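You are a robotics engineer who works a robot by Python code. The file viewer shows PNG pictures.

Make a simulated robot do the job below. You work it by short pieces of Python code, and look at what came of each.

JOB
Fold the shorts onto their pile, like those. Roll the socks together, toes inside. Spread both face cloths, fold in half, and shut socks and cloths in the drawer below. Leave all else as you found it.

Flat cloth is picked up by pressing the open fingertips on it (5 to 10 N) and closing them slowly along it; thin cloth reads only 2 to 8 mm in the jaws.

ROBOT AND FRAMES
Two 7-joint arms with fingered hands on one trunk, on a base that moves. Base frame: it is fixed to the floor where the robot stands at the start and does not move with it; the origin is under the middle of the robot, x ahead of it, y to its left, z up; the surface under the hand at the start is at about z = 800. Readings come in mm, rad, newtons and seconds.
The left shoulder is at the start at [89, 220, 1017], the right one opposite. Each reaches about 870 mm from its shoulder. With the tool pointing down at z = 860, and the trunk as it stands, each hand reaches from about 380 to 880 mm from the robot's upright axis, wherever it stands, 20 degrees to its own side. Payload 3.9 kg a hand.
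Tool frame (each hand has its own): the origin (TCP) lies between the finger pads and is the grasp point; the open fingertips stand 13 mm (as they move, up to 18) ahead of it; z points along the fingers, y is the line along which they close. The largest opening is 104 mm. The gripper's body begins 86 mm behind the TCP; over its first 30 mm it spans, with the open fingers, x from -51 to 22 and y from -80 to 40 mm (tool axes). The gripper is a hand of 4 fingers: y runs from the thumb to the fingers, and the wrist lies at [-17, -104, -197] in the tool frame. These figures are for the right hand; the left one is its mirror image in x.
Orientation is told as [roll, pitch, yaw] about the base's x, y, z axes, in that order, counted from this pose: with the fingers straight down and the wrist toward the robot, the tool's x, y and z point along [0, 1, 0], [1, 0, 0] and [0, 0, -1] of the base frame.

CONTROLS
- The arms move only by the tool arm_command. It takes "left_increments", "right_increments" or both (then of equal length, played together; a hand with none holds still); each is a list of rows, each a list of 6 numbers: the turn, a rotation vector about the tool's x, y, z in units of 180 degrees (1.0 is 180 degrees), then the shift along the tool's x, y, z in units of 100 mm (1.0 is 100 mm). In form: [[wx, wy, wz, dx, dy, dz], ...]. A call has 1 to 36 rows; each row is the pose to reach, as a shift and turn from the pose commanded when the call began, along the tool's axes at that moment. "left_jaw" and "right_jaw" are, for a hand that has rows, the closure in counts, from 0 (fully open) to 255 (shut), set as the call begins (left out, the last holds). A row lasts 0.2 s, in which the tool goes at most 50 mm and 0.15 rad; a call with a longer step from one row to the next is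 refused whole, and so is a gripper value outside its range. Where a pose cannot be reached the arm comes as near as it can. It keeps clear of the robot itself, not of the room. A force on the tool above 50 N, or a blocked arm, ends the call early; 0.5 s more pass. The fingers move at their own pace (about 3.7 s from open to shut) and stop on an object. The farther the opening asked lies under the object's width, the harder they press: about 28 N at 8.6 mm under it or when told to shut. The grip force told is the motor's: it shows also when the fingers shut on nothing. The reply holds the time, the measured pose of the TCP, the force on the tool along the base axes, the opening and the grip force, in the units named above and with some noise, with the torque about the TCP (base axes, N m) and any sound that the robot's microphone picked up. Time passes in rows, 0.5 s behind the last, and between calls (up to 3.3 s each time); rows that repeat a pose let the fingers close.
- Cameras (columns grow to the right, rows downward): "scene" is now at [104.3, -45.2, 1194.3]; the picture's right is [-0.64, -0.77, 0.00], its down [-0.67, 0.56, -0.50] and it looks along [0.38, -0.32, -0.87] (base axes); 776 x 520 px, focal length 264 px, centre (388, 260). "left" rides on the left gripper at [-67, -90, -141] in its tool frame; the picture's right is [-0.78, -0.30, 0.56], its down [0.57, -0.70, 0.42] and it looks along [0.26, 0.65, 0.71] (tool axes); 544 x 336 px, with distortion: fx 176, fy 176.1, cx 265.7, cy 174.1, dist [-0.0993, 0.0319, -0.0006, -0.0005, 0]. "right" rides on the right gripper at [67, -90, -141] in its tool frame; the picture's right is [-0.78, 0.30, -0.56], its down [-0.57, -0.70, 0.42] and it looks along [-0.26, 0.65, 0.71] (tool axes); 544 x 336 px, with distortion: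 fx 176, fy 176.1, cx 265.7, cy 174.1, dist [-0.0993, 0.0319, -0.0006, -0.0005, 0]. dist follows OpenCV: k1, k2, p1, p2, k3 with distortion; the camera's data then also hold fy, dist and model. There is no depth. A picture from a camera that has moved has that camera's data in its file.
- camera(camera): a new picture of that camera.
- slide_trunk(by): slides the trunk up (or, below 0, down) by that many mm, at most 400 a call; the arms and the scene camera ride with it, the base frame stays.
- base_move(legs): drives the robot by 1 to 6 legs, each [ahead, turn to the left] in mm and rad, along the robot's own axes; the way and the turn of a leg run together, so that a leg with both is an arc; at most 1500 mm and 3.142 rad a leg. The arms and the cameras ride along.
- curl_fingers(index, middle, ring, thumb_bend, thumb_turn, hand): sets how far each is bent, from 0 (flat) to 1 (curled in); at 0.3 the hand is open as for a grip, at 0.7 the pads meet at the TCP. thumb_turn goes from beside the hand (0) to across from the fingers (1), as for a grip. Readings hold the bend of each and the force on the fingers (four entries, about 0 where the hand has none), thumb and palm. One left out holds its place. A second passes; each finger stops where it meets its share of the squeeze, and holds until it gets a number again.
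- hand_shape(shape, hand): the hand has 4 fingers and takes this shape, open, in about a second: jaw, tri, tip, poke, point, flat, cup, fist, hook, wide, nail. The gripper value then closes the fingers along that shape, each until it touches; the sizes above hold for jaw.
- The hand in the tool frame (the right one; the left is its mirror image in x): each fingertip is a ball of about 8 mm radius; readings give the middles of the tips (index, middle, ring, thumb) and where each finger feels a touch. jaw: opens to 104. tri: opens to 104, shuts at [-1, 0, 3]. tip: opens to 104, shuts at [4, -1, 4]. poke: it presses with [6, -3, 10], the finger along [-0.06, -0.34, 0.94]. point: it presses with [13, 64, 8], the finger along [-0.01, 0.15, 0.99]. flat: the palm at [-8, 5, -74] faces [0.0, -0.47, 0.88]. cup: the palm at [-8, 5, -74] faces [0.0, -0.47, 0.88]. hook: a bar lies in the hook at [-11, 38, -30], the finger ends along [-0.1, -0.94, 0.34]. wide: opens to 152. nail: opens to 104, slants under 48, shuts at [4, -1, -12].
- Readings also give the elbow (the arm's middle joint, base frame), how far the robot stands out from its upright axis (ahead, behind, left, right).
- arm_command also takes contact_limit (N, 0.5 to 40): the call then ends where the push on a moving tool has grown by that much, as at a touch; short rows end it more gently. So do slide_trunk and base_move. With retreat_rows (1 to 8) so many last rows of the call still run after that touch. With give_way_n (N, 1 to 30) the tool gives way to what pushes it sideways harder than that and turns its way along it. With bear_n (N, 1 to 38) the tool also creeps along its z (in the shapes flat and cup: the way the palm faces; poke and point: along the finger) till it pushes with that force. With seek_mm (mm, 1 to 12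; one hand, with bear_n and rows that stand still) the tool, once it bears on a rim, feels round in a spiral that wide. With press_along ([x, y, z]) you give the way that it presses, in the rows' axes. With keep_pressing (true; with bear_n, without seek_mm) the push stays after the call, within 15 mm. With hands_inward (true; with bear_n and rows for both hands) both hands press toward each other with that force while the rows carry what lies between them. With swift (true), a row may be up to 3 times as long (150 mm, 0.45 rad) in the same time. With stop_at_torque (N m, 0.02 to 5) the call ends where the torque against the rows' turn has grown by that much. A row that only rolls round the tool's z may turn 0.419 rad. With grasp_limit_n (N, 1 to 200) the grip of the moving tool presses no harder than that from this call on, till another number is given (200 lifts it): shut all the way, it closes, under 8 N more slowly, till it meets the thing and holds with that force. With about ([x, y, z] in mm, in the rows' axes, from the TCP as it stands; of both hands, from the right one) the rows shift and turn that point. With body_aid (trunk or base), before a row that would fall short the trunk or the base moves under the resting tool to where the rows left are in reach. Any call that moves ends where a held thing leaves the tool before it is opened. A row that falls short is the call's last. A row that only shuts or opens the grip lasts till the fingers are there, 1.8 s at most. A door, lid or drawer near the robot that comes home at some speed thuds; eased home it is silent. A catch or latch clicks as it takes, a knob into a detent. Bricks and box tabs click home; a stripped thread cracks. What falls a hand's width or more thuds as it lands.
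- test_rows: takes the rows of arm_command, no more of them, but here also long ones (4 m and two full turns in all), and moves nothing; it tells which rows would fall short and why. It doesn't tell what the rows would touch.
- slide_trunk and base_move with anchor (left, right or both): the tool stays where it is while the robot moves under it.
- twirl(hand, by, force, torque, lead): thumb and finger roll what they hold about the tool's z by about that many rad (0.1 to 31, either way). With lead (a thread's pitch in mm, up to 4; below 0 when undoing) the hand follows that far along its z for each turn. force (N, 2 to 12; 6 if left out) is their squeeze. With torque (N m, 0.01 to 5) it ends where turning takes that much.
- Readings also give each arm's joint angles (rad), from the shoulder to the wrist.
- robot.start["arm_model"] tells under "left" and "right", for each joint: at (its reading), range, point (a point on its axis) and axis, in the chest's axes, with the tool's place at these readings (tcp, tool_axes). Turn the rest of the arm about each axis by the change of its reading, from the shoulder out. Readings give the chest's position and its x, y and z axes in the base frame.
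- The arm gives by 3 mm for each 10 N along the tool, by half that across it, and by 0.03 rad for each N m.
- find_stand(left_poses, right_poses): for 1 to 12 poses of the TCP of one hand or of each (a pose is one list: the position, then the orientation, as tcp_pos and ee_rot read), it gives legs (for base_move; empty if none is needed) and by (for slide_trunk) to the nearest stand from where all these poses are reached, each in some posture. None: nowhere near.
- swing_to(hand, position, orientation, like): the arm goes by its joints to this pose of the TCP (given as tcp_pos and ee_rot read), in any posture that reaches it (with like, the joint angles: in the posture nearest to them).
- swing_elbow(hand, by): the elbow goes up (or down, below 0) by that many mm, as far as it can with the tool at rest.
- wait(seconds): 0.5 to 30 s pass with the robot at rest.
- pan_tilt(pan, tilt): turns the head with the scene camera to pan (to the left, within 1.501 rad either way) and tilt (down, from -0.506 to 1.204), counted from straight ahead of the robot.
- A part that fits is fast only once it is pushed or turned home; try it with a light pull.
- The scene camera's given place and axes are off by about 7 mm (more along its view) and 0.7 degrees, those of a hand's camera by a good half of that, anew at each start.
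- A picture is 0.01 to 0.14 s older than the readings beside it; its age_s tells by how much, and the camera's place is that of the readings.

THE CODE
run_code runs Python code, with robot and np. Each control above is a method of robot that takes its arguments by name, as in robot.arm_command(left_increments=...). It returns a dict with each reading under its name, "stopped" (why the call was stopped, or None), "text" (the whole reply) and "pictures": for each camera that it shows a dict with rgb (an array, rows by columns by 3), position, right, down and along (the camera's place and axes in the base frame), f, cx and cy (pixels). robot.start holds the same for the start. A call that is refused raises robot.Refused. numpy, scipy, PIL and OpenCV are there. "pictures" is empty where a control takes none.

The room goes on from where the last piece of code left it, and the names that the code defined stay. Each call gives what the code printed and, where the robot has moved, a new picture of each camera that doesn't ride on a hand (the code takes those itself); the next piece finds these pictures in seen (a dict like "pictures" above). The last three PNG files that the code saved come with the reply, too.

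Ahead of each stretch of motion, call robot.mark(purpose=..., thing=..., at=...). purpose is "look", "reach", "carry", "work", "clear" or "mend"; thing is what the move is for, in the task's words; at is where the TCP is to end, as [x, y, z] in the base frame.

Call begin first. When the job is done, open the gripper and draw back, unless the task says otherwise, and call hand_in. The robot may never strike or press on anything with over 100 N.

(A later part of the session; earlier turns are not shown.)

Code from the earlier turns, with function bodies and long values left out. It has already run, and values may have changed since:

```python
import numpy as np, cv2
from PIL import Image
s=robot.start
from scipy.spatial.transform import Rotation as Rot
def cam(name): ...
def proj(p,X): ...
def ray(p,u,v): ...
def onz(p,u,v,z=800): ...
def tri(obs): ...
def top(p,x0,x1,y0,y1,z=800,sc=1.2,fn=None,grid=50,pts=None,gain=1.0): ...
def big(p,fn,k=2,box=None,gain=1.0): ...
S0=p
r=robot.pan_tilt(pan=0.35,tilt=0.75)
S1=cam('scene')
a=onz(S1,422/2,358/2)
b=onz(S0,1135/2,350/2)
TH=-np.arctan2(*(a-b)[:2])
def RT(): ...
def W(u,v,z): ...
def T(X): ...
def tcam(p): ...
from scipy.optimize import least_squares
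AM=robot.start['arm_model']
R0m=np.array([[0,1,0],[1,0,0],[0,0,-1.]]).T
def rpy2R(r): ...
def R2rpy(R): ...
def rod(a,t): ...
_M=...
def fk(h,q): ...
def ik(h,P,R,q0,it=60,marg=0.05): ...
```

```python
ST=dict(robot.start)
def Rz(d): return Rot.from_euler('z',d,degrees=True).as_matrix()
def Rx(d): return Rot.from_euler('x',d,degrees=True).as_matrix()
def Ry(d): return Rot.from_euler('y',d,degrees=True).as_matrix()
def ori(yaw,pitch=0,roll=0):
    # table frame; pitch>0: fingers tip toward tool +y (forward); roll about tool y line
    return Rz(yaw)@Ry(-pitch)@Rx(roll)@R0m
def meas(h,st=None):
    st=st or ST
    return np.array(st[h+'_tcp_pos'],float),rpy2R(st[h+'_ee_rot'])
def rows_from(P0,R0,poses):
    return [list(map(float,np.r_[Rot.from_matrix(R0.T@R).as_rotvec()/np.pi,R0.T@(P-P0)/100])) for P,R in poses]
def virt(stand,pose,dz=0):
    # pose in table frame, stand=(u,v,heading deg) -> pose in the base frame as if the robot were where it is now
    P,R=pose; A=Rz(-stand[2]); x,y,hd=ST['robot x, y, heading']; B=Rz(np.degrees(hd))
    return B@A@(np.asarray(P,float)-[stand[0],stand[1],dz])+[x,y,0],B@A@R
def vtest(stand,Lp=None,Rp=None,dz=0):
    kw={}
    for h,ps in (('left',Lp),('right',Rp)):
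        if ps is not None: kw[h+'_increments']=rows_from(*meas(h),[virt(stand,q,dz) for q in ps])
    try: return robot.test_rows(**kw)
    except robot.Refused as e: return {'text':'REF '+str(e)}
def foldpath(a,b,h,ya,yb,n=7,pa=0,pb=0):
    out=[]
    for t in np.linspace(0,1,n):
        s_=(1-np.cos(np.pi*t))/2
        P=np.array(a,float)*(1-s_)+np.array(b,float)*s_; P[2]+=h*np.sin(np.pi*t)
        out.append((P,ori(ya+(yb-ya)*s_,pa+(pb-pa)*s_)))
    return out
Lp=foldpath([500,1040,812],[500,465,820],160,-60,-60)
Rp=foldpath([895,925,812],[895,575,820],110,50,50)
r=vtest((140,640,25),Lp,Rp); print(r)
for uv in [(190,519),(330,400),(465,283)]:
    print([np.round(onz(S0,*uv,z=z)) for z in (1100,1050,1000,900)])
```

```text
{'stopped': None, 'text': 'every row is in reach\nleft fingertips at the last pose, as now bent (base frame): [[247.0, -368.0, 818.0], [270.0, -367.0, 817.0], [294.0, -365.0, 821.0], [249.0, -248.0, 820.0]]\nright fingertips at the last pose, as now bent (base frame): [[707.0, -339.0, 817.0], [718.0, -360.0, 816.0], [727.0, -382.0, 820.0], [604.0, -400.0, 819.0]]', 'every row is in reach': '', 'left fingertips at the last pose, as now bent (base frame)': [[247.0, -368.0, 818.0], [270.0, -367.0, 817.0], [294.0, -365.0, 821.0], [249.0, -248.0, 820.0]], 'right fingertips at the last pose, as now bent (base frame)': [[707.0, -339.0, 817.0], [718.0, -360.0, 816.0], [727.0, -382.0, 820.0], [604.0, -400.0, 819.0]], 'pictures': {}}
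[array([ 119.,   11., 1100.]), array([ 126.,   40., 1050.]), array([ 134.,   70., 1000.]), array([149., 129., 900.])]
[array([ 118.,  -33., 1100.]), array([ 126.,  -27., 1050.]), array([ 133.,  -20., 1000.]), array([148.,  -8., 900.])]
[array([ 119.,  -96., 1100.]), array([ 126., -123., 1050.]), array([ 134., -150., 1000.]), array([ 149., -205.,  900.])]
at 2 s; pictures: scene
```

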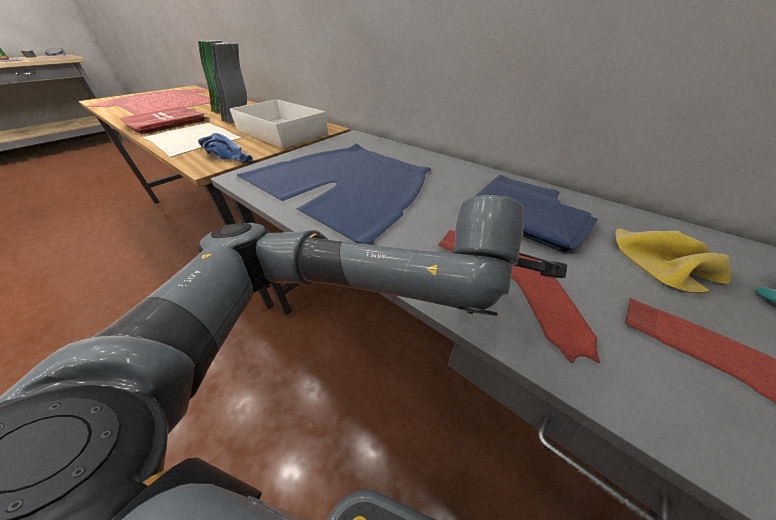

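```python
print(vtest((0,0,0),[([500,0,900],ori(0))],[([500,0,900],ori(0))])['text'])
def segd(a,b,c,d):
    t=np.linspace(0,1,12)[:,None]; A=a+(b-a)*t; B=c+(d-c)*t
    return np.min(np.linalg.norm(A[:,None]-B[None],axis=2))
def caps(h,q):
    p,R,pts,_=fk(h,q); sg=1 if h=='right' else -1
    return [(pts[1],pts[3],55),(pts[3],pts[5],50),(pts[5],p+R@[-15*sg,-20,-90],52),(p+R@[-15*sg,0,-90],p,40),(pts[6],p+R@[67*sg,-90,-141],22)]
def clear(qL,qR):
    cl=caps('left',qL);cr=caps('right',qR)
    return min(segd(a,b,c,d)-r1-r2 for a,b,r1 in cl for c,d,r2 in cr)
def bodyclear(h,q):
    m=1e9
    for i,(a,b,r) in enumerate(caps(h,q)):
        t=np.linspace(0.6 if i==0 else 0,1,10)[:,None];A=a+(b-a)*t
        d=np.maximum(np.abs(A-[10,0,-200])-[120,140,300],0); m=min(m,np.linalg.norm(d,axis=1).min()-r)
    return m
def chestpose(stand,pose,cz=1005.8):
    P,R=pose;A=Rz(-stand[2]);return A@(np.asarray(P,float)-[stand[0],stand[1],cz]),A@R
def mytest(stand,Lp,Rp,cz=1005.8,q0=None):
    q={h:np.array(ST[h+'_joint angles']) for h in ('left','right')} if q0 is None else dict(q0)
    out=[]
    for a,b in zip(Lp,Rp):
        q['left'],e1=ik('left',*chestpose(stand,a,cz),q['left']);q['right'],e2=ik('right',*chestpose(stand,b,cz),q['right'])
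        out.append((e1,e2,clear(q['left'],q['right']),bodyclear('left',q['left']),bodyclear('right',q['right'])))
    return np.array(out),q
np.set_printoptions(precision=1,suppress=True,linewidth=160)
for yr in (45,70):
  Lp=foldpath([500,1040,812],[500,465,820],160,-70,-70,n=5)
  Rp=foldpath([895,925,812],[895,575,820],110,yr,yr,n=5)
  for v in (500,560,620,680):
    for hd in (10,25,40):
        o,_=mytest((150,v,hd),Lp,Rp); print(yr,v,hd,o[:,:2].max(0),o[:,2:].min(0), vtest((150,v,hd),Lp,Rp)['text'].split('left fingertips')[0][:150].replace('\n',' '))
```

```text
right hand would fall short: row 1 (row 1: joint 1, 4 at its end (1 is at the shoulder); short by 409.0 mm and 0.0 rad; the last pose is in reach with the trunk moved by -200.0 mm; with body_aid the robot looks for a place from which the rows are in reach)
left fingertips at the last pose, as now bent (base frame): [[560.0, -9.0, 897.0], [561.0, 14.0, 896.0], [561.0, 38.0, 900.0], [441.0, 3.0, 899.0]]
right fingertips at the last pose, as now bent (base frame): [[561.0, 15.0, 897.0], [562.0, -8.0, 896.0], [561.0, -32.0, 900.0], [442.0, 3.0, 899.0]]
45 500 10 [ 89.3 411. ] [ 97.2 119.6 135.8] right hand would fall short: row 1, 2, 3, 4 (row 1: the arm is stretched; short by 149.0 mm and 0.105 rad; another posture of the arm reaches the last
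45 500 25 [ 0.1 84. ] [ 7.7 91.5 63.8] right hand would fall short: row 1, 2, 3 (row 1: the arm is stretched; short by 82.0 mm and 0.035 rad; another posture of the arm reaches the last pos
45 500 40 [  0.2 102.2] [-5.9 61.5 89.2] right hand would fall short: row 1 (row 1: the arm is stretched; short by 12.0 mm and 0.0 rad; another posture of the arm reaches the last pose; with 
45 560 10 [127.8 363.2] [119.1  99.7 135.5] right hand would fall short: row 1, 2, 3 (row 1: the arm is stretched; short by 105.0 mm and 0.07 rad; another posture of the arm reaches the last pos
45 560 25 [ 0.3 34.5] [85.6 66.1 85.1] right hand would fall short: row 1, 2 (row 1: the arm is stretched; short by 36.0 mm and 0.017 rad; another posture of the arm reaches the last pose; 
45 560 40 [0.2 0. ] [ 37.6  45.4 123.5] every row is in reach 
45 620 10 [ 0.1 62.9] [-36.1  84.1  51. ] right hand would fall short: row 1, 2, 3 (row 1: the arm is stretched; short by 62.0 mm and 0.052 rad; another posture of the arm reaches the last pos
45 620 25 [0.  0.2] [41.6 60.1 94.3] every row is in reach 
45 620 40 [0.2 0.2] [  7.3  46.1 141.6] every row is in reach 
45 680 10 [ 0.3 53.4] [-56.6  88.4  59.2] right hand would fall short: row 1, 2 (row 1: the arm is stretched; short by 23.0 mm and 0.017 rad; another posture of the arm reaches the last pose; 
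45 680 25 [0.  0.1] [  4.6  57.3 117.3] every row is in reach 
45 680 40 [0.2 0.2] [-18.9  36.1 156.5] left hand would fall short: row 5 (row 5: the arm would meet the other arm; short by 67.0 mm and 0.0 rad; no clear posture reaches the last pose from 
70 500 10 [ 89.3 180.6] [ 90.7 119.6  56.1] right hand would fall short: row 1, 2, 3, 4 (row 1: the arm is stretched; short by 163.0 mm and 0.192 rad; another posture of the arm reaches the last
70 500 25 [  0.1 100.3] [115.   91.5  78.4] right hand would fall short: row 1, 2, 3 (row 1: the arm is stretched; short by 100.0 mm and 0.105 rad; another posture of the arm reaches the last po
70 500 40 [ 0.2 75.8] [ 4.4 61.5 87.5] right hand would fall short: row 1, 2 (row 1: the arm is stretched; short by 34.0 mm and 0.035 rad; another posture of the arm reaches the last pose; 
70 560 10 [127.8 111.4] [20.3 99.7 68.4] right hand would fall short: row 1, 2, 3, 4 (row 1: the arm is stretched; short by 124.0 mm and 0.157 rad; another posture of the arm reaches the last
70 560 25 [ 0.3 55.5] [-7.8 66.1 72.4] right hand would fall short: row 1, 2, 3 (row 1: the arm is stretched; short by 57.0 mm and 0.07 rad; another posture of the arm reaches the last pose
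70 560 40 [0.2 0.1] [ 35.5  45.4 118.3] every row is in reach 
70 620 10 [ 0.1 85. ] [53.6 84.1 72.1] right hand would fall short: row 1, 2, 3 (row 1: the arm is stretched; short by 85.0 mm and 0.122 rad; another posture of the arm reaches the last pos
70 620 25 [ 0.  56.2] [-39.3  60.1  79.5] right hand would fall short: row 1, 2 (row 1: the arm is stretched; short by 19.0 mm and 0.017 rad; another posture of the arm reaches the last pose; 
70 620 40 [0.2 0.1] [ -0.6  46.1 139.8] every row is in reach 
70 680 10 [ 0.3 50.3] [23.8 88.4 75.9] right hand would fall short: row 1, 2, 3 (row 1: the arm is stretched; short by 52.0 mm and 0.07 rad; another posture of the arm reaches the last pose
70 680 25 [0. 0.] [ -2.9  57.3 111.6] every row is in reach 
70 680 40 [0.2 0.1] [-18.8  36.1 154.9] left hand would fall short: row 5 (row 5: the arm would meet the other arm; short by 76.0 mm and 0.0 rad; no clear posture reaches the last pose from
at 2 s; pictures: scene
```

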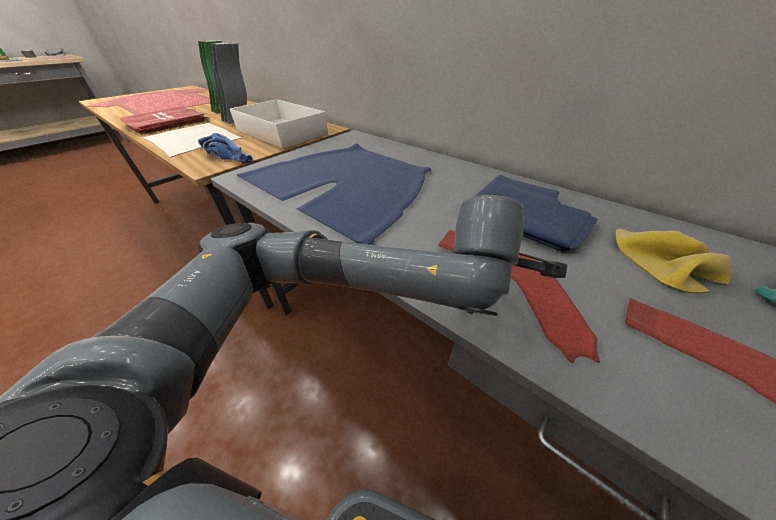

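```python
from scipy.spatial.transform import Slerp
from scipy.interpolate import PchipInterpolator
def upd(r):
    for k,v in r.items():
        if k not in('pictures',): ST[k]=v
    return r
def tp(h):
    P,R=meas(h); return T(P),RT().T@R
def ypr(R):
    e=Rot.from_matrix(R@R0m.T).as_euler('ZYX',degrees=True); return np.array([e[0],-e[1],e[2]])
def stand():
    x,y,hd=ST['robot x, y, heading']; q=T([x,y,0]); return (q[0],q[1],float(np.degrees(hd-TH)))
def show(r=None,hs=('left','right')):
    if r is not None:
        extra=[l for l in r['text'].split('\n') if not l.startswith(('left_','right_','trunk travel','robot x','stands out','chest','head pan','time'))]
        print('t',ST['time'],'stopped:',r['stopped'],'|',' '.join(extra))
    for h in hs:
        P,R=tp(h); print(' ',h,P,'ypr',ypr(R),'F',T(ST[h+'_contact_force']),'open',ST[h+'_opening'],'grip',ST[h+'_grasp_force'],'ff',ST[h+'_finger forces'])
def sample(start,wps,ts):
    # wps: list of (P,R); returns function of s in [0,len(wps)]
    Ps=np.array([start[0]]+[np.asarray(w[0],float) for w in wps]); Rs=Rot.from_matrix([start[1]]+[w[1] for w in wps])
    fP=PchipInterpolator(ts,Ps) if len(ts)>2 else (lambda s:Ps[0]+(Ps[1]-Ps[0])*np.asarray(s)[:,None]/ts[-1])
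    return fP,Slerp(ts,Rs)
def plan(L=None,R=None,v=40,w=0.12,ease=True,starts=None):
    W_={h:x for h,x in(('left',L),('right',R)) if x}
    n=max(len(x) for x in W_.values())
    st={h:(starts or {}).get(h) or tp(h) for h in W_}
    for h in W_: W_[h]=list(W_[h])+[W_[h][-1]]*(n-len(W_[h]))
    d=np.zeros(n)
    for h,x in W_.items():
        pr=st[h]
        for i,q in enumerate(x):
            d[i]=max(d[i],np.linalg.norm(np.asarray(q[0],float)-pr[0])/v,Rot.from_matrix(pr[1].T@q[1]).magnitude()/w,1e-3); pr=(np.asarray(q[0],float),q[1])
    ts=np.r_[0,np.cumsum(d)]
    F={h:sample(st[h],x,ts) for h,x in W_.items()}
    N=max(1,int(np.ceil(ts[-1]+(1.5 if ease and ts[-1]>1 else 0))))
    while True:
        wt=np.ones(N)
        if ease and N>=4: wt[[0,-1]]=0.45; wt[[1,-2]]=0.85
        ss=np.clip(np.cumsum(wt)/wt.sum()*ts[-1],0,ts[-1])
        out={h:list(zip(F[h][0](ss),F[h][1](ss).as_matrix())) for h in F}
        ok=True
        for h,x in out.items():
            pr=st[h]
            for q in x:
                if np.linalg.norm(q[0]-pr[0])>min(48,v*1.35) or Rot.from_matrix(pr[1].T@q[1]).magnitude()>0.145: ok=False
                pr=q
        if ok: return out
        N+=1
def test(pl):
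    n=len(next(iter(pl.values()))); idx=np.unique(np.linspace(0,n-1,min(n,36)).round().astype(int))
    try: t=robot.test_rows(**{h+'_increments':rows_from(*tp(h),[x[i] for i in idx]) for h,x in pl.items()})['text']
    except robot.Refused as e: return 'REF '+str(e)
    return ' '.join(l for l in t.split('\n') if 'fingertips at the last' not in l)
def run(pl,lj=None,rj=None,hold=0,chk=True,quiet=False,**kw):
    pl={h:list(x)+[x[-1]]*hold for h,x in pl.items()}
    if chk:
        t=test(pl)
        if 'every row is in reach' not in t: raise RuntimeError(t)
    n=len(next(iter(pl.values()))); k=int(np.ceil(n/36)); cuts=np.linspace(0,n,k+1).round().astype(int)
    for a,b in zip(cuts[:-1],cuts[1:]):
        A={h+'_increments':rows_from(*tp(h),x[a:b]) for h,x in pl.items()}
        if lj is not None: A['left_jaw']=int(lj)
        if rj is not None: A['right_jaw']=int(rj)
        r=upd(robot.arm_command(**A,**kw))
        if r['stopped']: break
    if not quiet: show(r,tuple(pl))
    return r
def go(L=None,R=None,v=40,w=0.12,ease=True,**kw): return run(plan(L,R,v,w,ease),**kw)
def still(hs,n,**kw):
    A={h+'_increments':[[0.]*6]*n for h in hs}
    r=upd(robot.arm_command(**A,**kw)); show(r,hs); return r
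def mark(p,thing,at): robot.mark(purpose=p,thing=thing,at=[float(x) for x in W(*at)])
def jaw(mm): return int(round(255*(1-mm/104)))
def snap(name='scene'): return tcam(cam(name))
for sd in [(150,560,40),(150,590,35),(150,600,30),(150,620,25),(135,600,35)]:
  for yl,yr,pl_,pr_ in [(-80,70,0,0),(-80,70,0,30),(-80,70,-20,30),(-90,80,-30,30),(-70,55,-20,30)]:
    Lp=foldpath([500,1035,812],[500,465,825],270,yl,yl,n=9,pb=pl_)
    Rp=foldpath([900,925,812],[900,575,825],165,yr,yr,n=9,pb=pr_)
    print(sd,yl,yr,pl_,pr_,vtest(sd,Lp,Rp)['text'].split('left fingertips')[0][:130].replace('\n',' '))
print('blue table', [T(onz(S0,615,191,z)) for z in (700,800)])
```

```text
(150, 560, 40) -80 70 0 0 every row is in reach 
(150, 560, 40) -80 70 0 30 every row is in reach 
(150, 560, 40) -80 70 -20 30 every row is in reach 
(150, 560, 40) -90 80 -30 30 left hand would fall short: row 8, 9 (row 8: the arm would meet the robot's body; short by 44.0 mm and 0.017 rad; no clear posture
(150, 560, 40) -70 55 -20 30 every row is in reach 
(150, 590, 35) -80 70 0 0 every row is in reach 
(150, 590, 35) -80 70 0 30 every row is in reach 
(150, 590, 35) -80 70 -20 30 every row is in reach 
(150, 590, 35) -90 80 -30 30 left hand would fall short: row 8, 9 (row 8: the arm would meet the robot's body; short by 43.0 mm and 0.017 rad; no clear posture
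(150, 590, 35) -70 55 -20 30 every row is in reach 
(150, 600, 30) -80 70 0 0 right hand would fall short: row 1, 2 (row 1: the arm is stretched; short by 14.0 mm and 0.017 rad; another posture of the arm rea
(150, 600, 30) -80 70 0 30 right hand would fall short: row 1, 2 (row 1: the arm is stretched; short by 14.0 mm and 0.017 rad; another posture of the arm rea
(150, 600, 30) -80 70 -20 30 right hand would fall short: row 1, 2 (row 1: the arm is stretched; short by 14.0 mm and 0.017 rad; another posture of the arm rea
(150, 600, 30) -90 80 -30 30 left hand would fall short: row 8, 9 (row 8: the arm would meet the robot's body; short by 10.0 mm and 0.0 rad; no clear posture r
(150, 600, 30) -70 55 -20 30 every row is in reach 
(150, 620, 25) -80 70 0 0 right hand would fall short: row 1, 2, 3 (row 1: the arm is stretched; short by 24.0 mm and 0.035 rad; another posture of the arm 
(150, 620, 25) -80 70 0 30 right hand would fall short: row 1, 2, 3 (row 1: the arm is stretched; short by 24.0 mm and 0.035 rad; another posture of the arm 
(150, 620, 25) -80 70 -20 30 right hand would fall short: row 1, 2, 3 (row 1: the arm is stretched; short by 24.0 mm and 0.035 rad; another posture of the arm 
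(150, 620, 25) -90 80 -30 30 left hand would fall short: row 9 (row 9: the arm would meet the robot's body; short by 58.0 mm and 0.0 rad; no clear posture reac
(150, 620, 25) -70 55 -20 30 right hand would fall short: row 1 (row 1: the arm is stretched; short by 5.0 mm and 0.0 rad; another posture of the arm reaches t
(135, 600, 35) -80 70 0 0 right hand would fall short: row 1, 2 (row 1: the arm is stretched; short by 6.0 mm and 0.0 rad; another posture of the arm reache
(135, 600, 35) -80 70 0 30 right hand would fall short: row 1 (row 1: the arm is stretched; short by 6.0 mm and 0.0 rad; another posture of the arm reaches t
(135, 600, 35) -80 70 -20 30 left hand would fall short: row 9 (row 9: the arm would meet the robot's body; short by 82.0 mm and 0.017 rad; no clear posture re
(135, 600, 35) -90 80 -30 30 left hand would fall short: row 8, 9 (row 8: the arm would meet the robot's body; short by 74.0 mm and 0.035 rad; no clear posture
(135, 600, 35) -70 55 -20 30 left hand would fall short: row 9 (row 9: the arm would meet the robot's body; short by 35.0 mm and 0.0 rad; no clear posture reac
blue table [array([ 369.8, -714.3,  700. ]), array([ 318. , -571.3,  800. ])]
at 2 s; pictures: scene
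```

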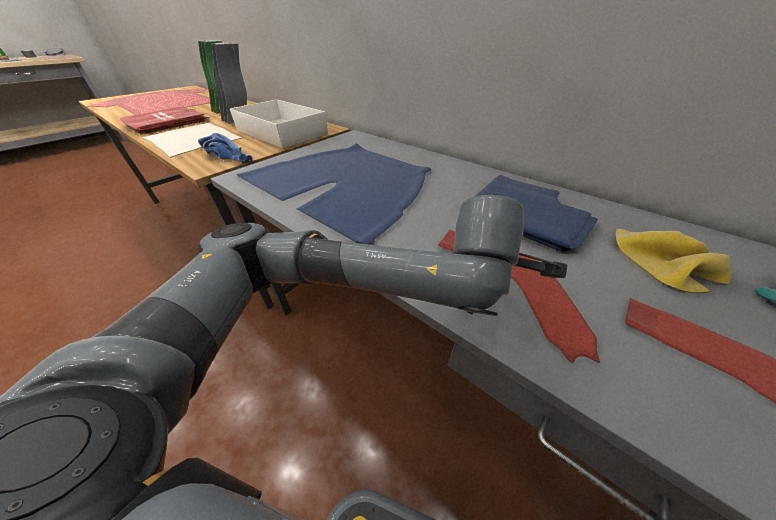

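```python
SD1=(155,575,38)
def ready(sd,pose):
    P,R=virt(sd,pose); return T(P),RT().T@R
q=ready(SD1,([490,1030,920],ori(-80)))
mark('reach','shorts',q[0])
r=go(L=[([500,190,880],ori(0)),q],lj=jaw(60))
S2=snap(); L2=snap('left')
top(S2,300,1150,-300,1200,sc=1,fn='t1.png'); big(L2,'l.png')
big(S2,'z.png',k=8,box=(460,160,620,265),gain=1.7)
```

```text
t 5.9 stopped: None | left joints allow a turn about the tool's z of: [1.745, -4.538]
  left [462.3 328.6 920.5] ypr [-98.5  -0.    0.1] F [ 0.  -0.4  0.2] open 61.5 grip 0.0 ff [0.0, 0.0, 0.1, 0.0, 0.0, 0.1]
at 6 s; pictures: scene, t1.png, l.png, z.png
```

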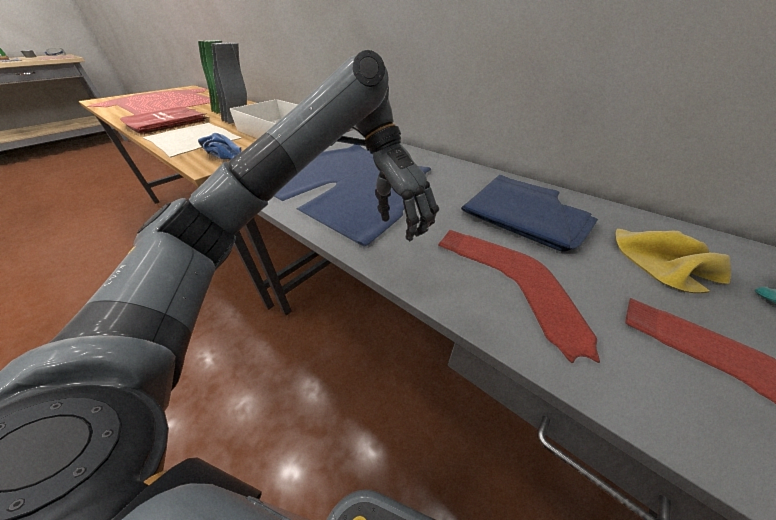

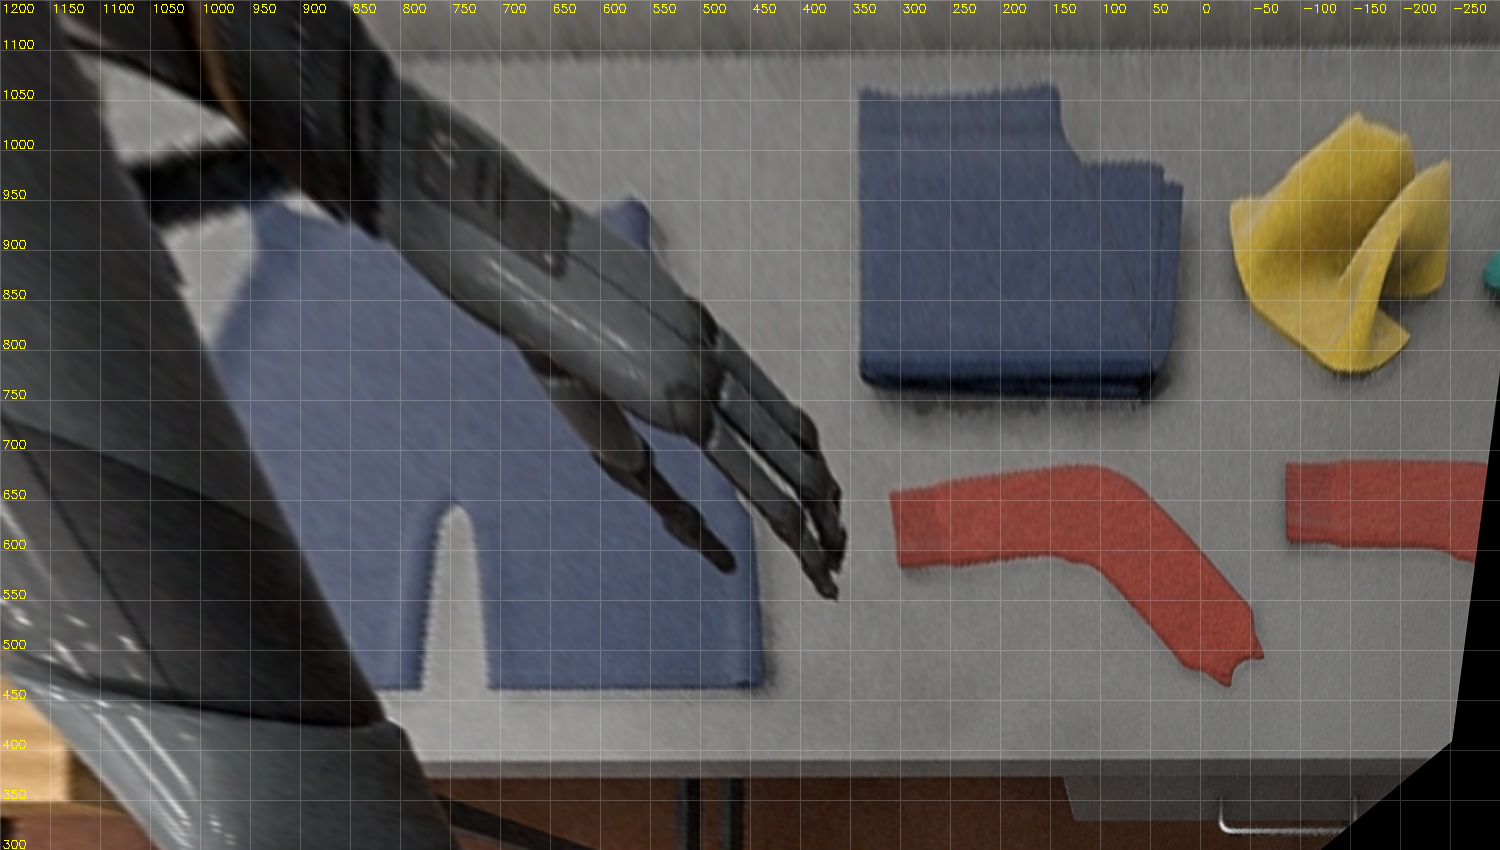

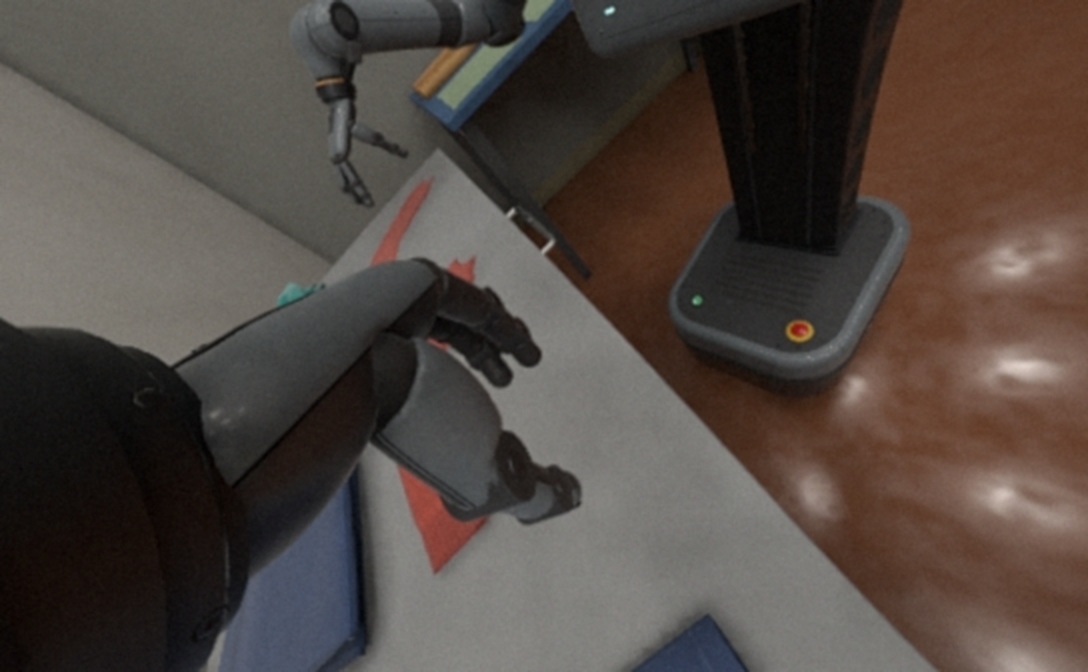

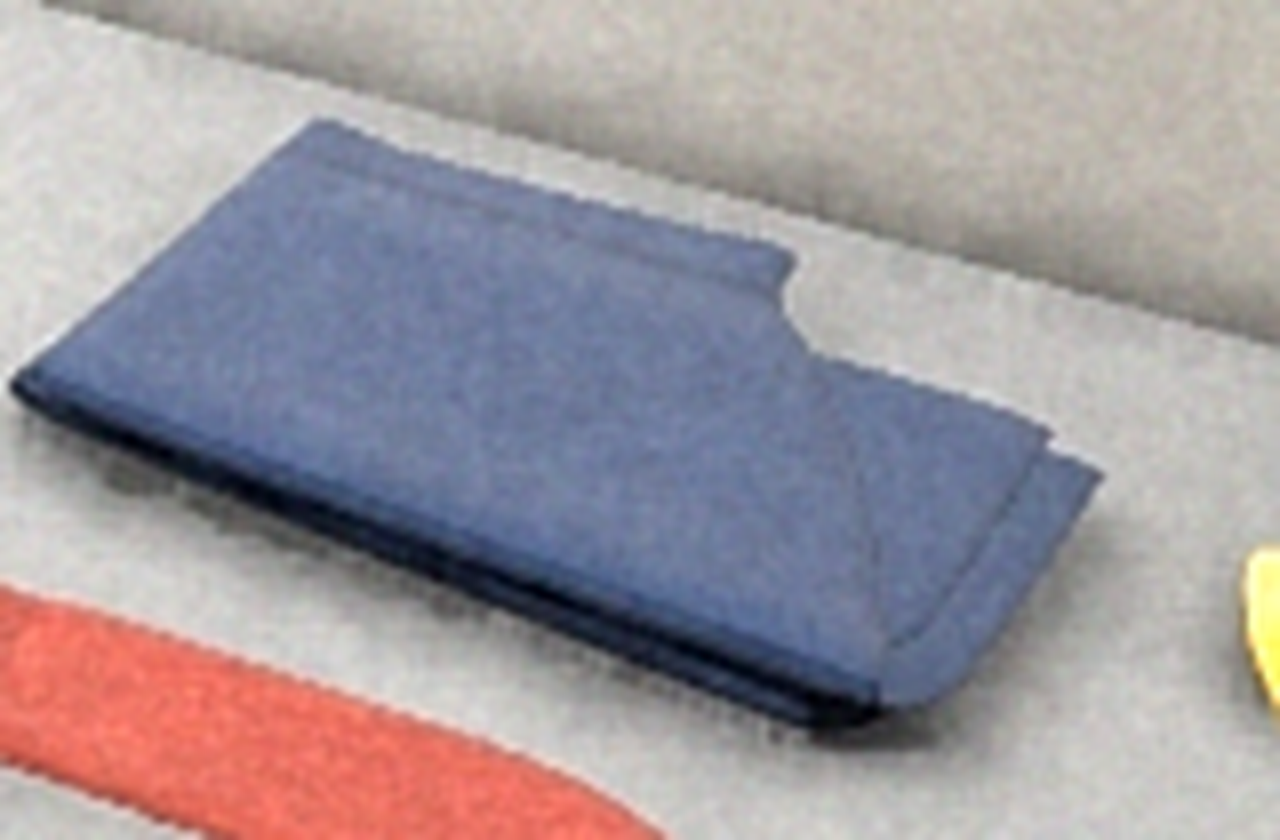

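```python
Lb=cam('left')
def onx(p,u,v,x):
    d=ray(p,u,v);o=p['position'];return o+d*(x-o[0])/d[0]
for uv in [(300,28),(350,17),(400,2)]: print('chest',[onx(Lb,*uv,x) for x in (130,100,50)])
for uv in [(370,119),(420,125),(428,98)]: print('col foot',[onz(Lb,*uv,z) for z in (150,200,250)])
for uv in [(336,150),(400,182),(453,108)]: print('base',[onz(Lb,*uv,z) for z in (150,200,250)])
def simlegs(sd,legs,n=1):
    u,v,h=sd;h=np.radians(h);out=[]
    for d,t in legs:
        for k in range(n):
            d_,t_=d/n,t/n
            c=d_ if abs(t_)<1e-9 else 2*d_/t_*np.sin(t_/2)
            u+=c*np.cos(h+t_/2);v+=c*np.sin(h+t_/2);h+=t_;out.append((u,v,np.degrees(h)))
    return np.array(out)
def legs_to(goal,Rr=300,sg=-1):
    sd=stand()
    def mk(x):
        t2=np.radians(goal[2]-sd[2])-x[0]; return [[0,x[0]],[x[1],0],[abs(t2)*Rr,t2]]
    f=least_squares(lambda x:simlegs(sd,mk(x))[-1,:2]-goal[:2],[-sg*1.0,300])
    return [[float(a),float(b)] for a,b in mk(f.x)]
lg=legs_to(SD1,250);print(lg);print(simlegs(stand(),lg,3))
```

```text
chest [array([ 130. , -114.9,  864. ]), array([ 100. , -143.4,  849.2]), array([  50. , -191. ,  824.5])]
chest [array([130. ,  19.7, 856.1]), array([100. ,   1.2, 840.7]), array([ 50. , -29.5, 815. ])]
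chest [array([130. , 108.5, 854.5]), array([100. ,  96.7, 839. ]), array([ 50. ,  77.1, 813.1])]
col foot [array([-144.7, -156.4,  150. ]), array([-107.7, -133.2,  200. ]), array([ -70.7, -110.1,  250. ])]
col foot [array([-153.2,   89.3,  150. ]), array([-115.8,   98.9,  200. ]), array([-78.3, 108.6, 250. ])]
col foot [array([-323.7,   62.9,  150. ]), array([-276.9,   74. ,  200. ]), array([-230.1,   85.1,  250. ])]
base [array([ 106.4, -244.5,  150. ]), array([ 129.6, -216.5,  200. ]), array([ 152.8, -188.6,  250. ])]
base [array([167.3, 127.8, 150. ]), array([187.2, 135.3, 200. ]), array([207.1, 142.9, 250. ])]
base [array([-269.8,  174.5,  150. ]), array([-225.9,  179.5,  200. ]), array([-182.1,  184.4,  250. ])]
[[0.0, 1.0812021128253724], [416.4770245669736, 0.0], [190.18684825655808, -0.7607473930262323]]
[[  0.7   2.6  40.3]
 [  0.7   2.6  60.9]
 [  0.7   2.6  81.6]
 [ 21.  139.9  81.6]
 [ 41.3 277.2  81.6]
 [ 61.6 414.6  81.6]
 [ 78.7 475.4  67.1]
 [110.5 530.1  52.5]
 [155.  575.   38. ]]
at 6 s; pictures: none, as the robot has not moved
```

```python
SD1=(160,575,38)
lg=legs_to(SD1,250)
mark('reach','shorts',[490,1030,920])
r=upd(robot.base_move(legs=lg)); show(r); print(stand())
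r=upd(robot.pan_tilt(pan=-0.3,tilt=0.7))
S3=snap(); L3=snap('left'); R3=snap('right')
top(S3,300,1150,0,1200,sc=1.2,fn='t1.png'); big(L3,'l.png'); big(R3,'r.png')
```

```text
t 13.3 stopped: None | 
  left [ 483.5 1032.9  919.8] ypr [-79.3  -0.    0. ] F [-0.3 -0.3  0.2] open 61.5 grip 0.1 ff [0.1, 0.0, 0.0, 0.0, 0.1, 0.0]
  right [742.3 424.7 884.4] ypr [38.6  0.3  0.4] F [-0.2  0.3  0.4] open 103.8 grip 0.1 ff [0.0, 0.0, 0.0, 0.0, 0.1, 0.0]
(np.float64(156.81105722694585), np.float64(572.1475267196106), 38.604200049292146)
at 15 s; pictures: scene, t1.png, l.png, r.png
```

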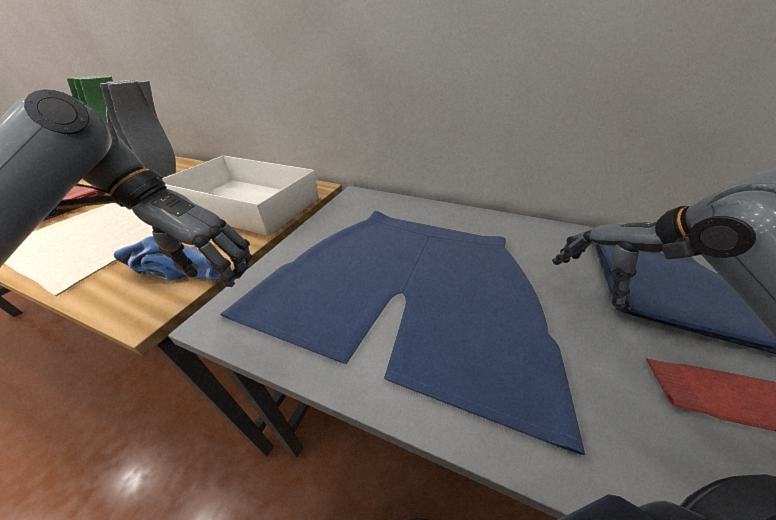

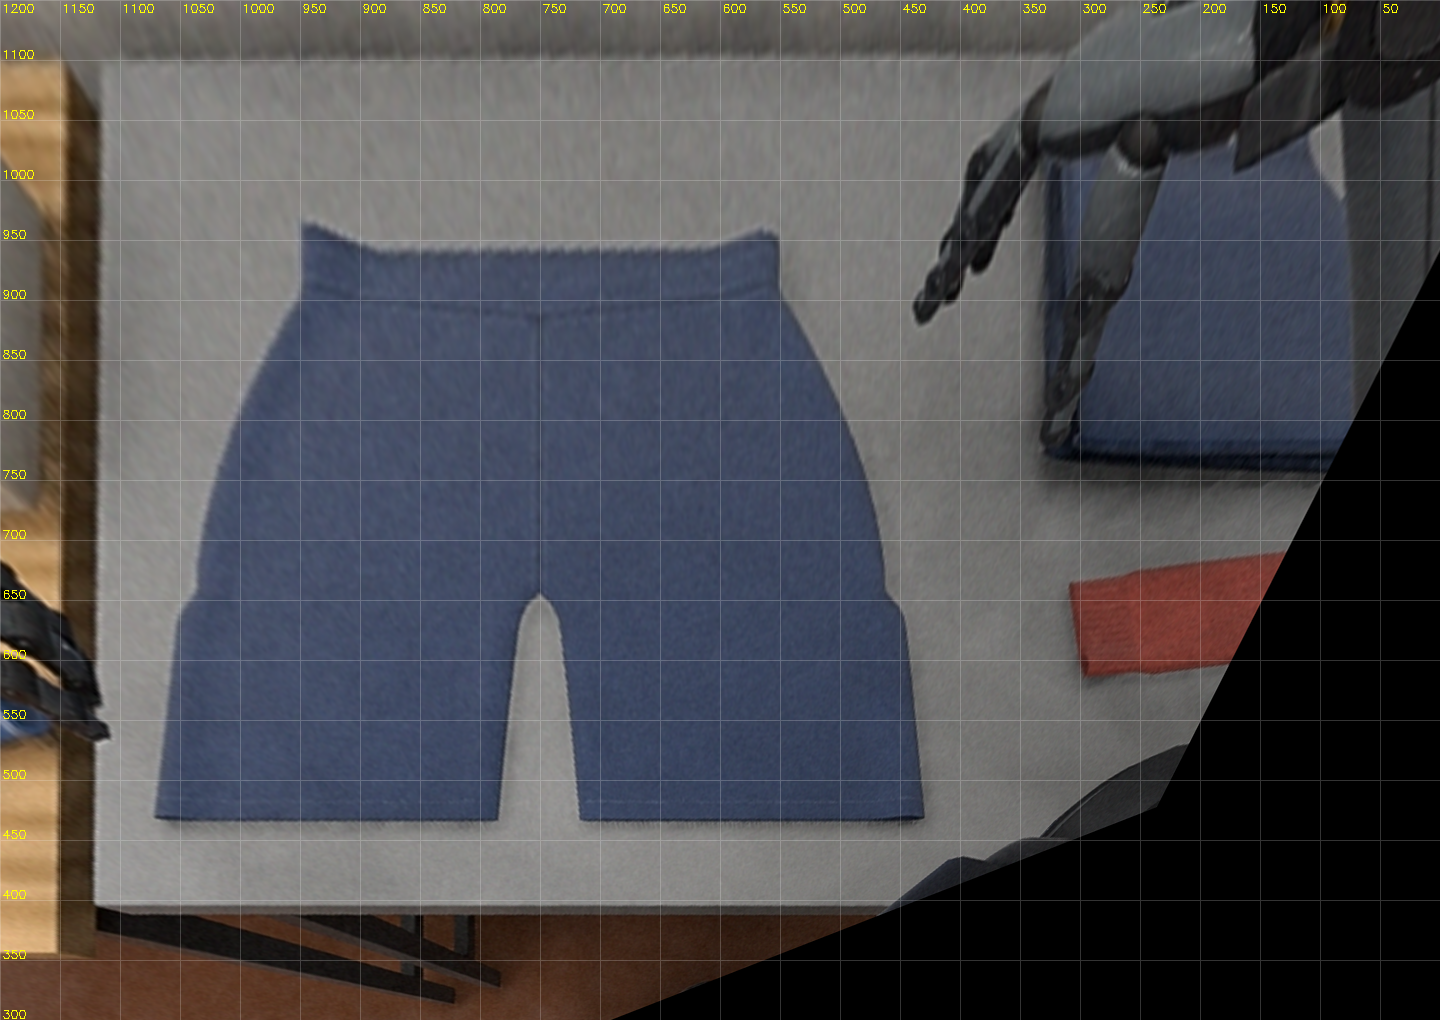

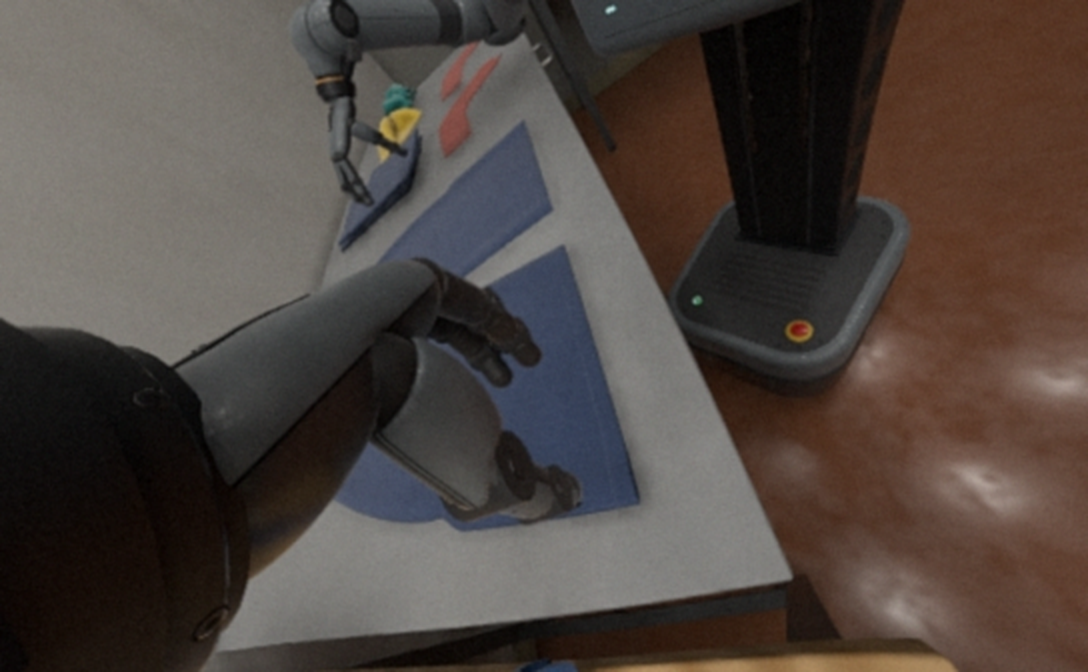

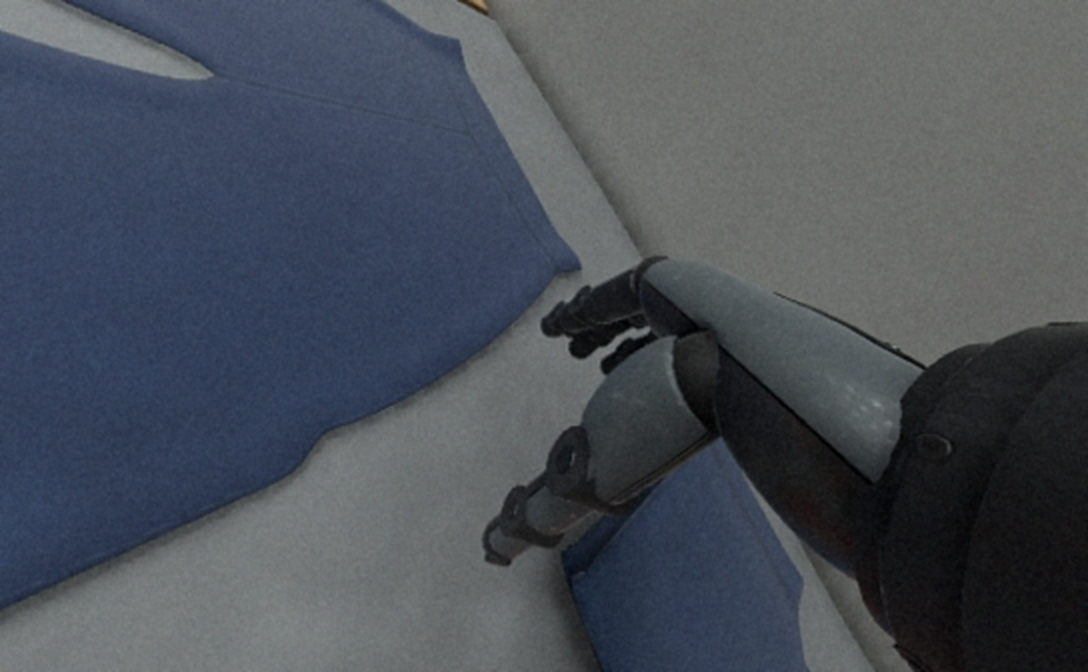

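```python
print('hemL',tri([(S3,221,315),(L3,639/2,502/2),(tcam(S1),474/2,350/2)]))
print('hemR',tri([(S3,584,454),(L3,524/2,122/2),(S2,368,245)]))
print('hemLi',tri([(S3,346,364),(L3,564/2,245/2),(tcam(S1),564/2,401/2)]))
print('waistR',tri([(S3,505,237),(R3,581/2,268/2),(tcam(S1),861/2,337/2)]))
print('waistL',tri([(S3,375,211),(R3,460/2,40/2),(tcam(S1),714/2,288/2)]))
print('crotch',tri([(S3,402,293),(R3,214/2,76/2),(tcam(S1),671/2,368/2)]))
print('table corner',tri([(S3,168,336),(L3,792/2,576/2),(tcam(S1),422/2,358/2)]))
a=top(L3,350,800,700,1150,z=805,sc=1.5);b=top(S3,350,800,700,1150,z=805,sc=1.5)
Image.fromarray(np.hstack([a,b])).save('t1.png')
a=top(R3,600,1050,400,1000,z=808,sc=1.3,gain=1.3);b=top(S3,600,1050,400,1000,z=808,sc=1.3)
Image.fromarray(np.hstack([a,b])).save('t2.png')
```

```text
hemL (array([ 470.7, 1065.7,  798.5]), [3.1476750153879336, 8.411683041298952, 6.104015401573592])
hemR (array([467.9, 430.4, 805.3]), [2.6524237605989645, 2.2813240403251185, 1.6606803507344423])
hemLi (array([467.4, 784.2, 800.6]), [1.3430583584258406, 6.204296865575385, 5.121638227969623])
waistR (array([949.3, 554.8, 806.2]), [1.692535844687572, 8.479530496091414, 7.79142289527973])
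waistL (array([951.6, 941. , 810.3]), [4.967324648109741, 14.487878407347813, 9.686083667865615])
crotch (array([660.3, 755.9, 793.4]), [4.264569349057726, 9.235214813503621, 8.518963301463161])
table corner (array([ 400.9, 1126.4,  788.9]), [4.379705718590686, 7.195789432239353, 4.244313889271464])
at 15 s; pictures: t1.png, t2.png
```

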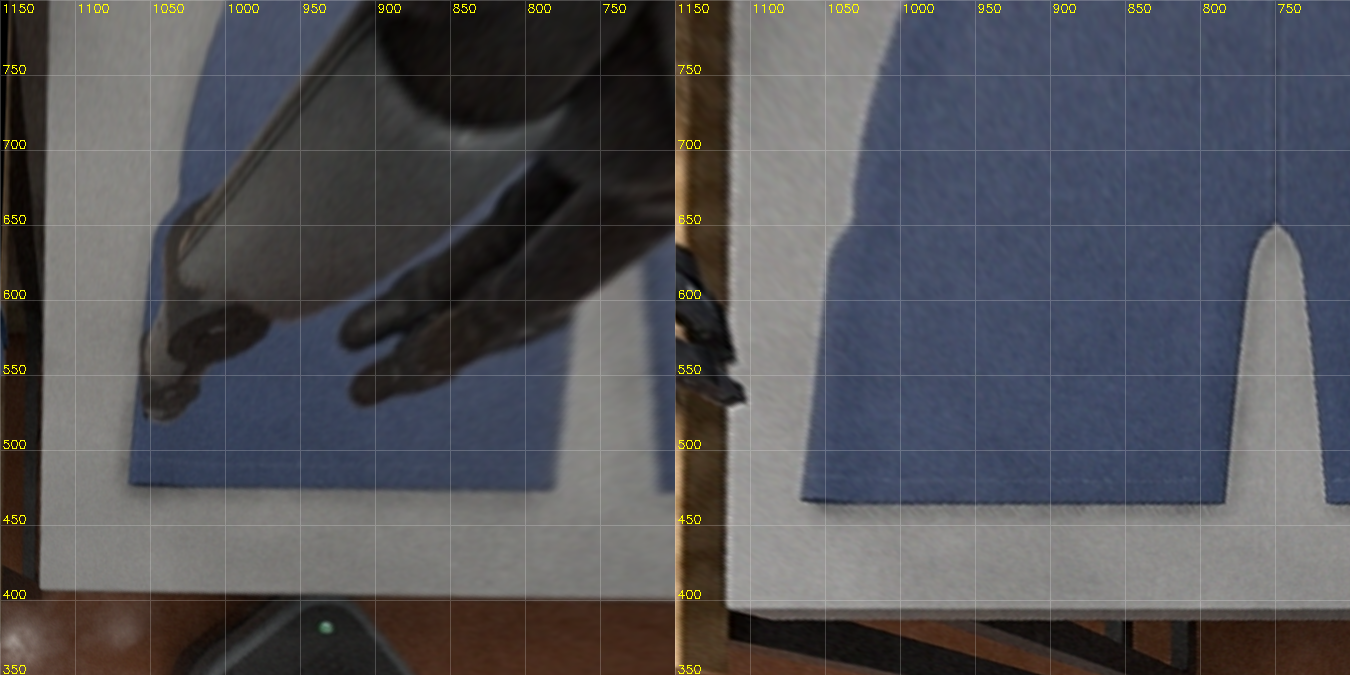

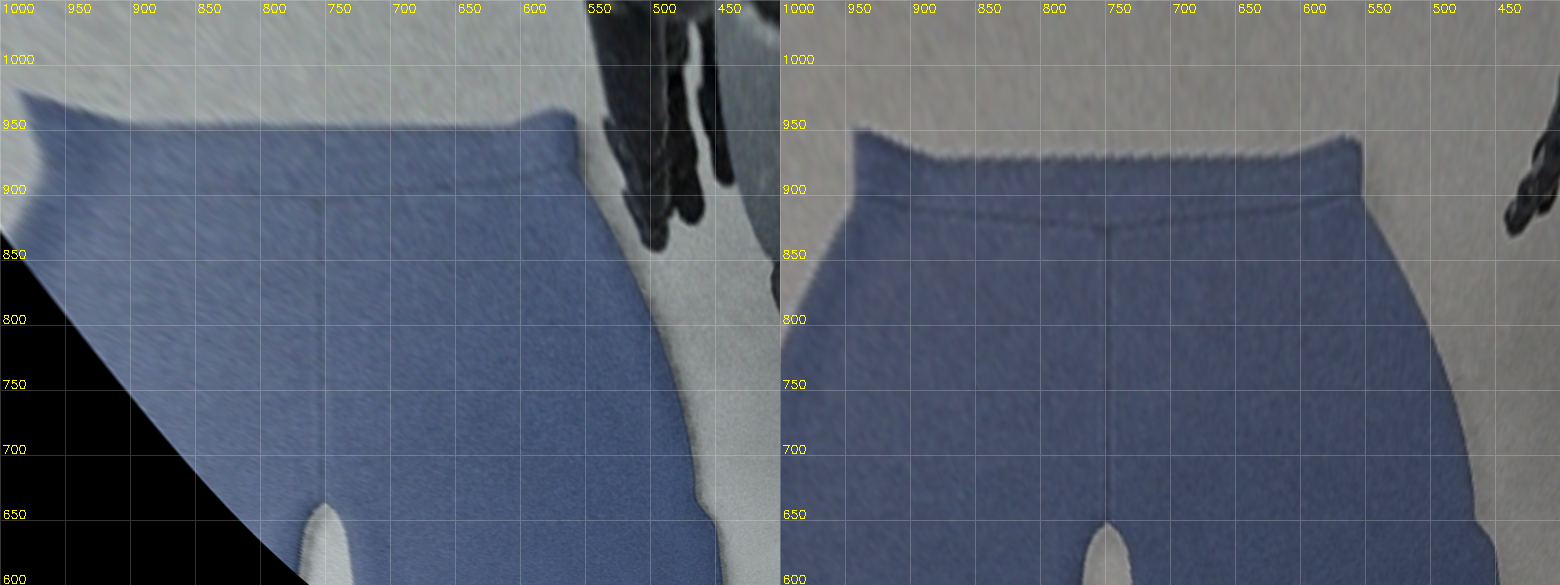

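```python
def tips(h,st=None):
    st=st or ST;P,R=meas(h,st);return T(np.array(st[h+'_fingertips'])@R.T+P)
def crops(p,pts,rad=22,k=8,gain=1.8):
    out=[]
    for X in pts:
        uv=proj(p,X);c=np.round(uv).astype(int)
        M=np.array([[k,0,(rad-uv[0]+0.5)*k],[0,k,(rad-uv[1]+0.5)*k]],float)
        im=cv2.warpAffine(p['rgb'],M,(2*rad*k,2*rad*k),flags=cv2.INTER_CUBIC)
        im=np.clip(im.astype(float)*gain,0,255).astype(np.uint8)
        rr=8*p['f']/((X-p['position'])@p['along'])
        cv2.circle(im,(rad*k,rad*k),int(rr*k),(0,255,0),1)
        out.append(im)
    return np.hstack(out)
tl,tr=tips('left'),tips('right'); tl0,tr0=tips('left',s),tips('right',s)
a=crops(S3,[tl[0],tl[3],tr[0],tr[3]]); b=crops(tcam(S0),[tl0[3],tr0[0],tr0[2],tr0[3]])
c=np.hstack([crops(L3,[tl[0],tl[3]]),crops(R3,[tr[0],tr[3]])])
Image.fromarray(np.vstack([a,b,c])).save('c.png')
```

```text
at 15 s; pictures: c.png
```

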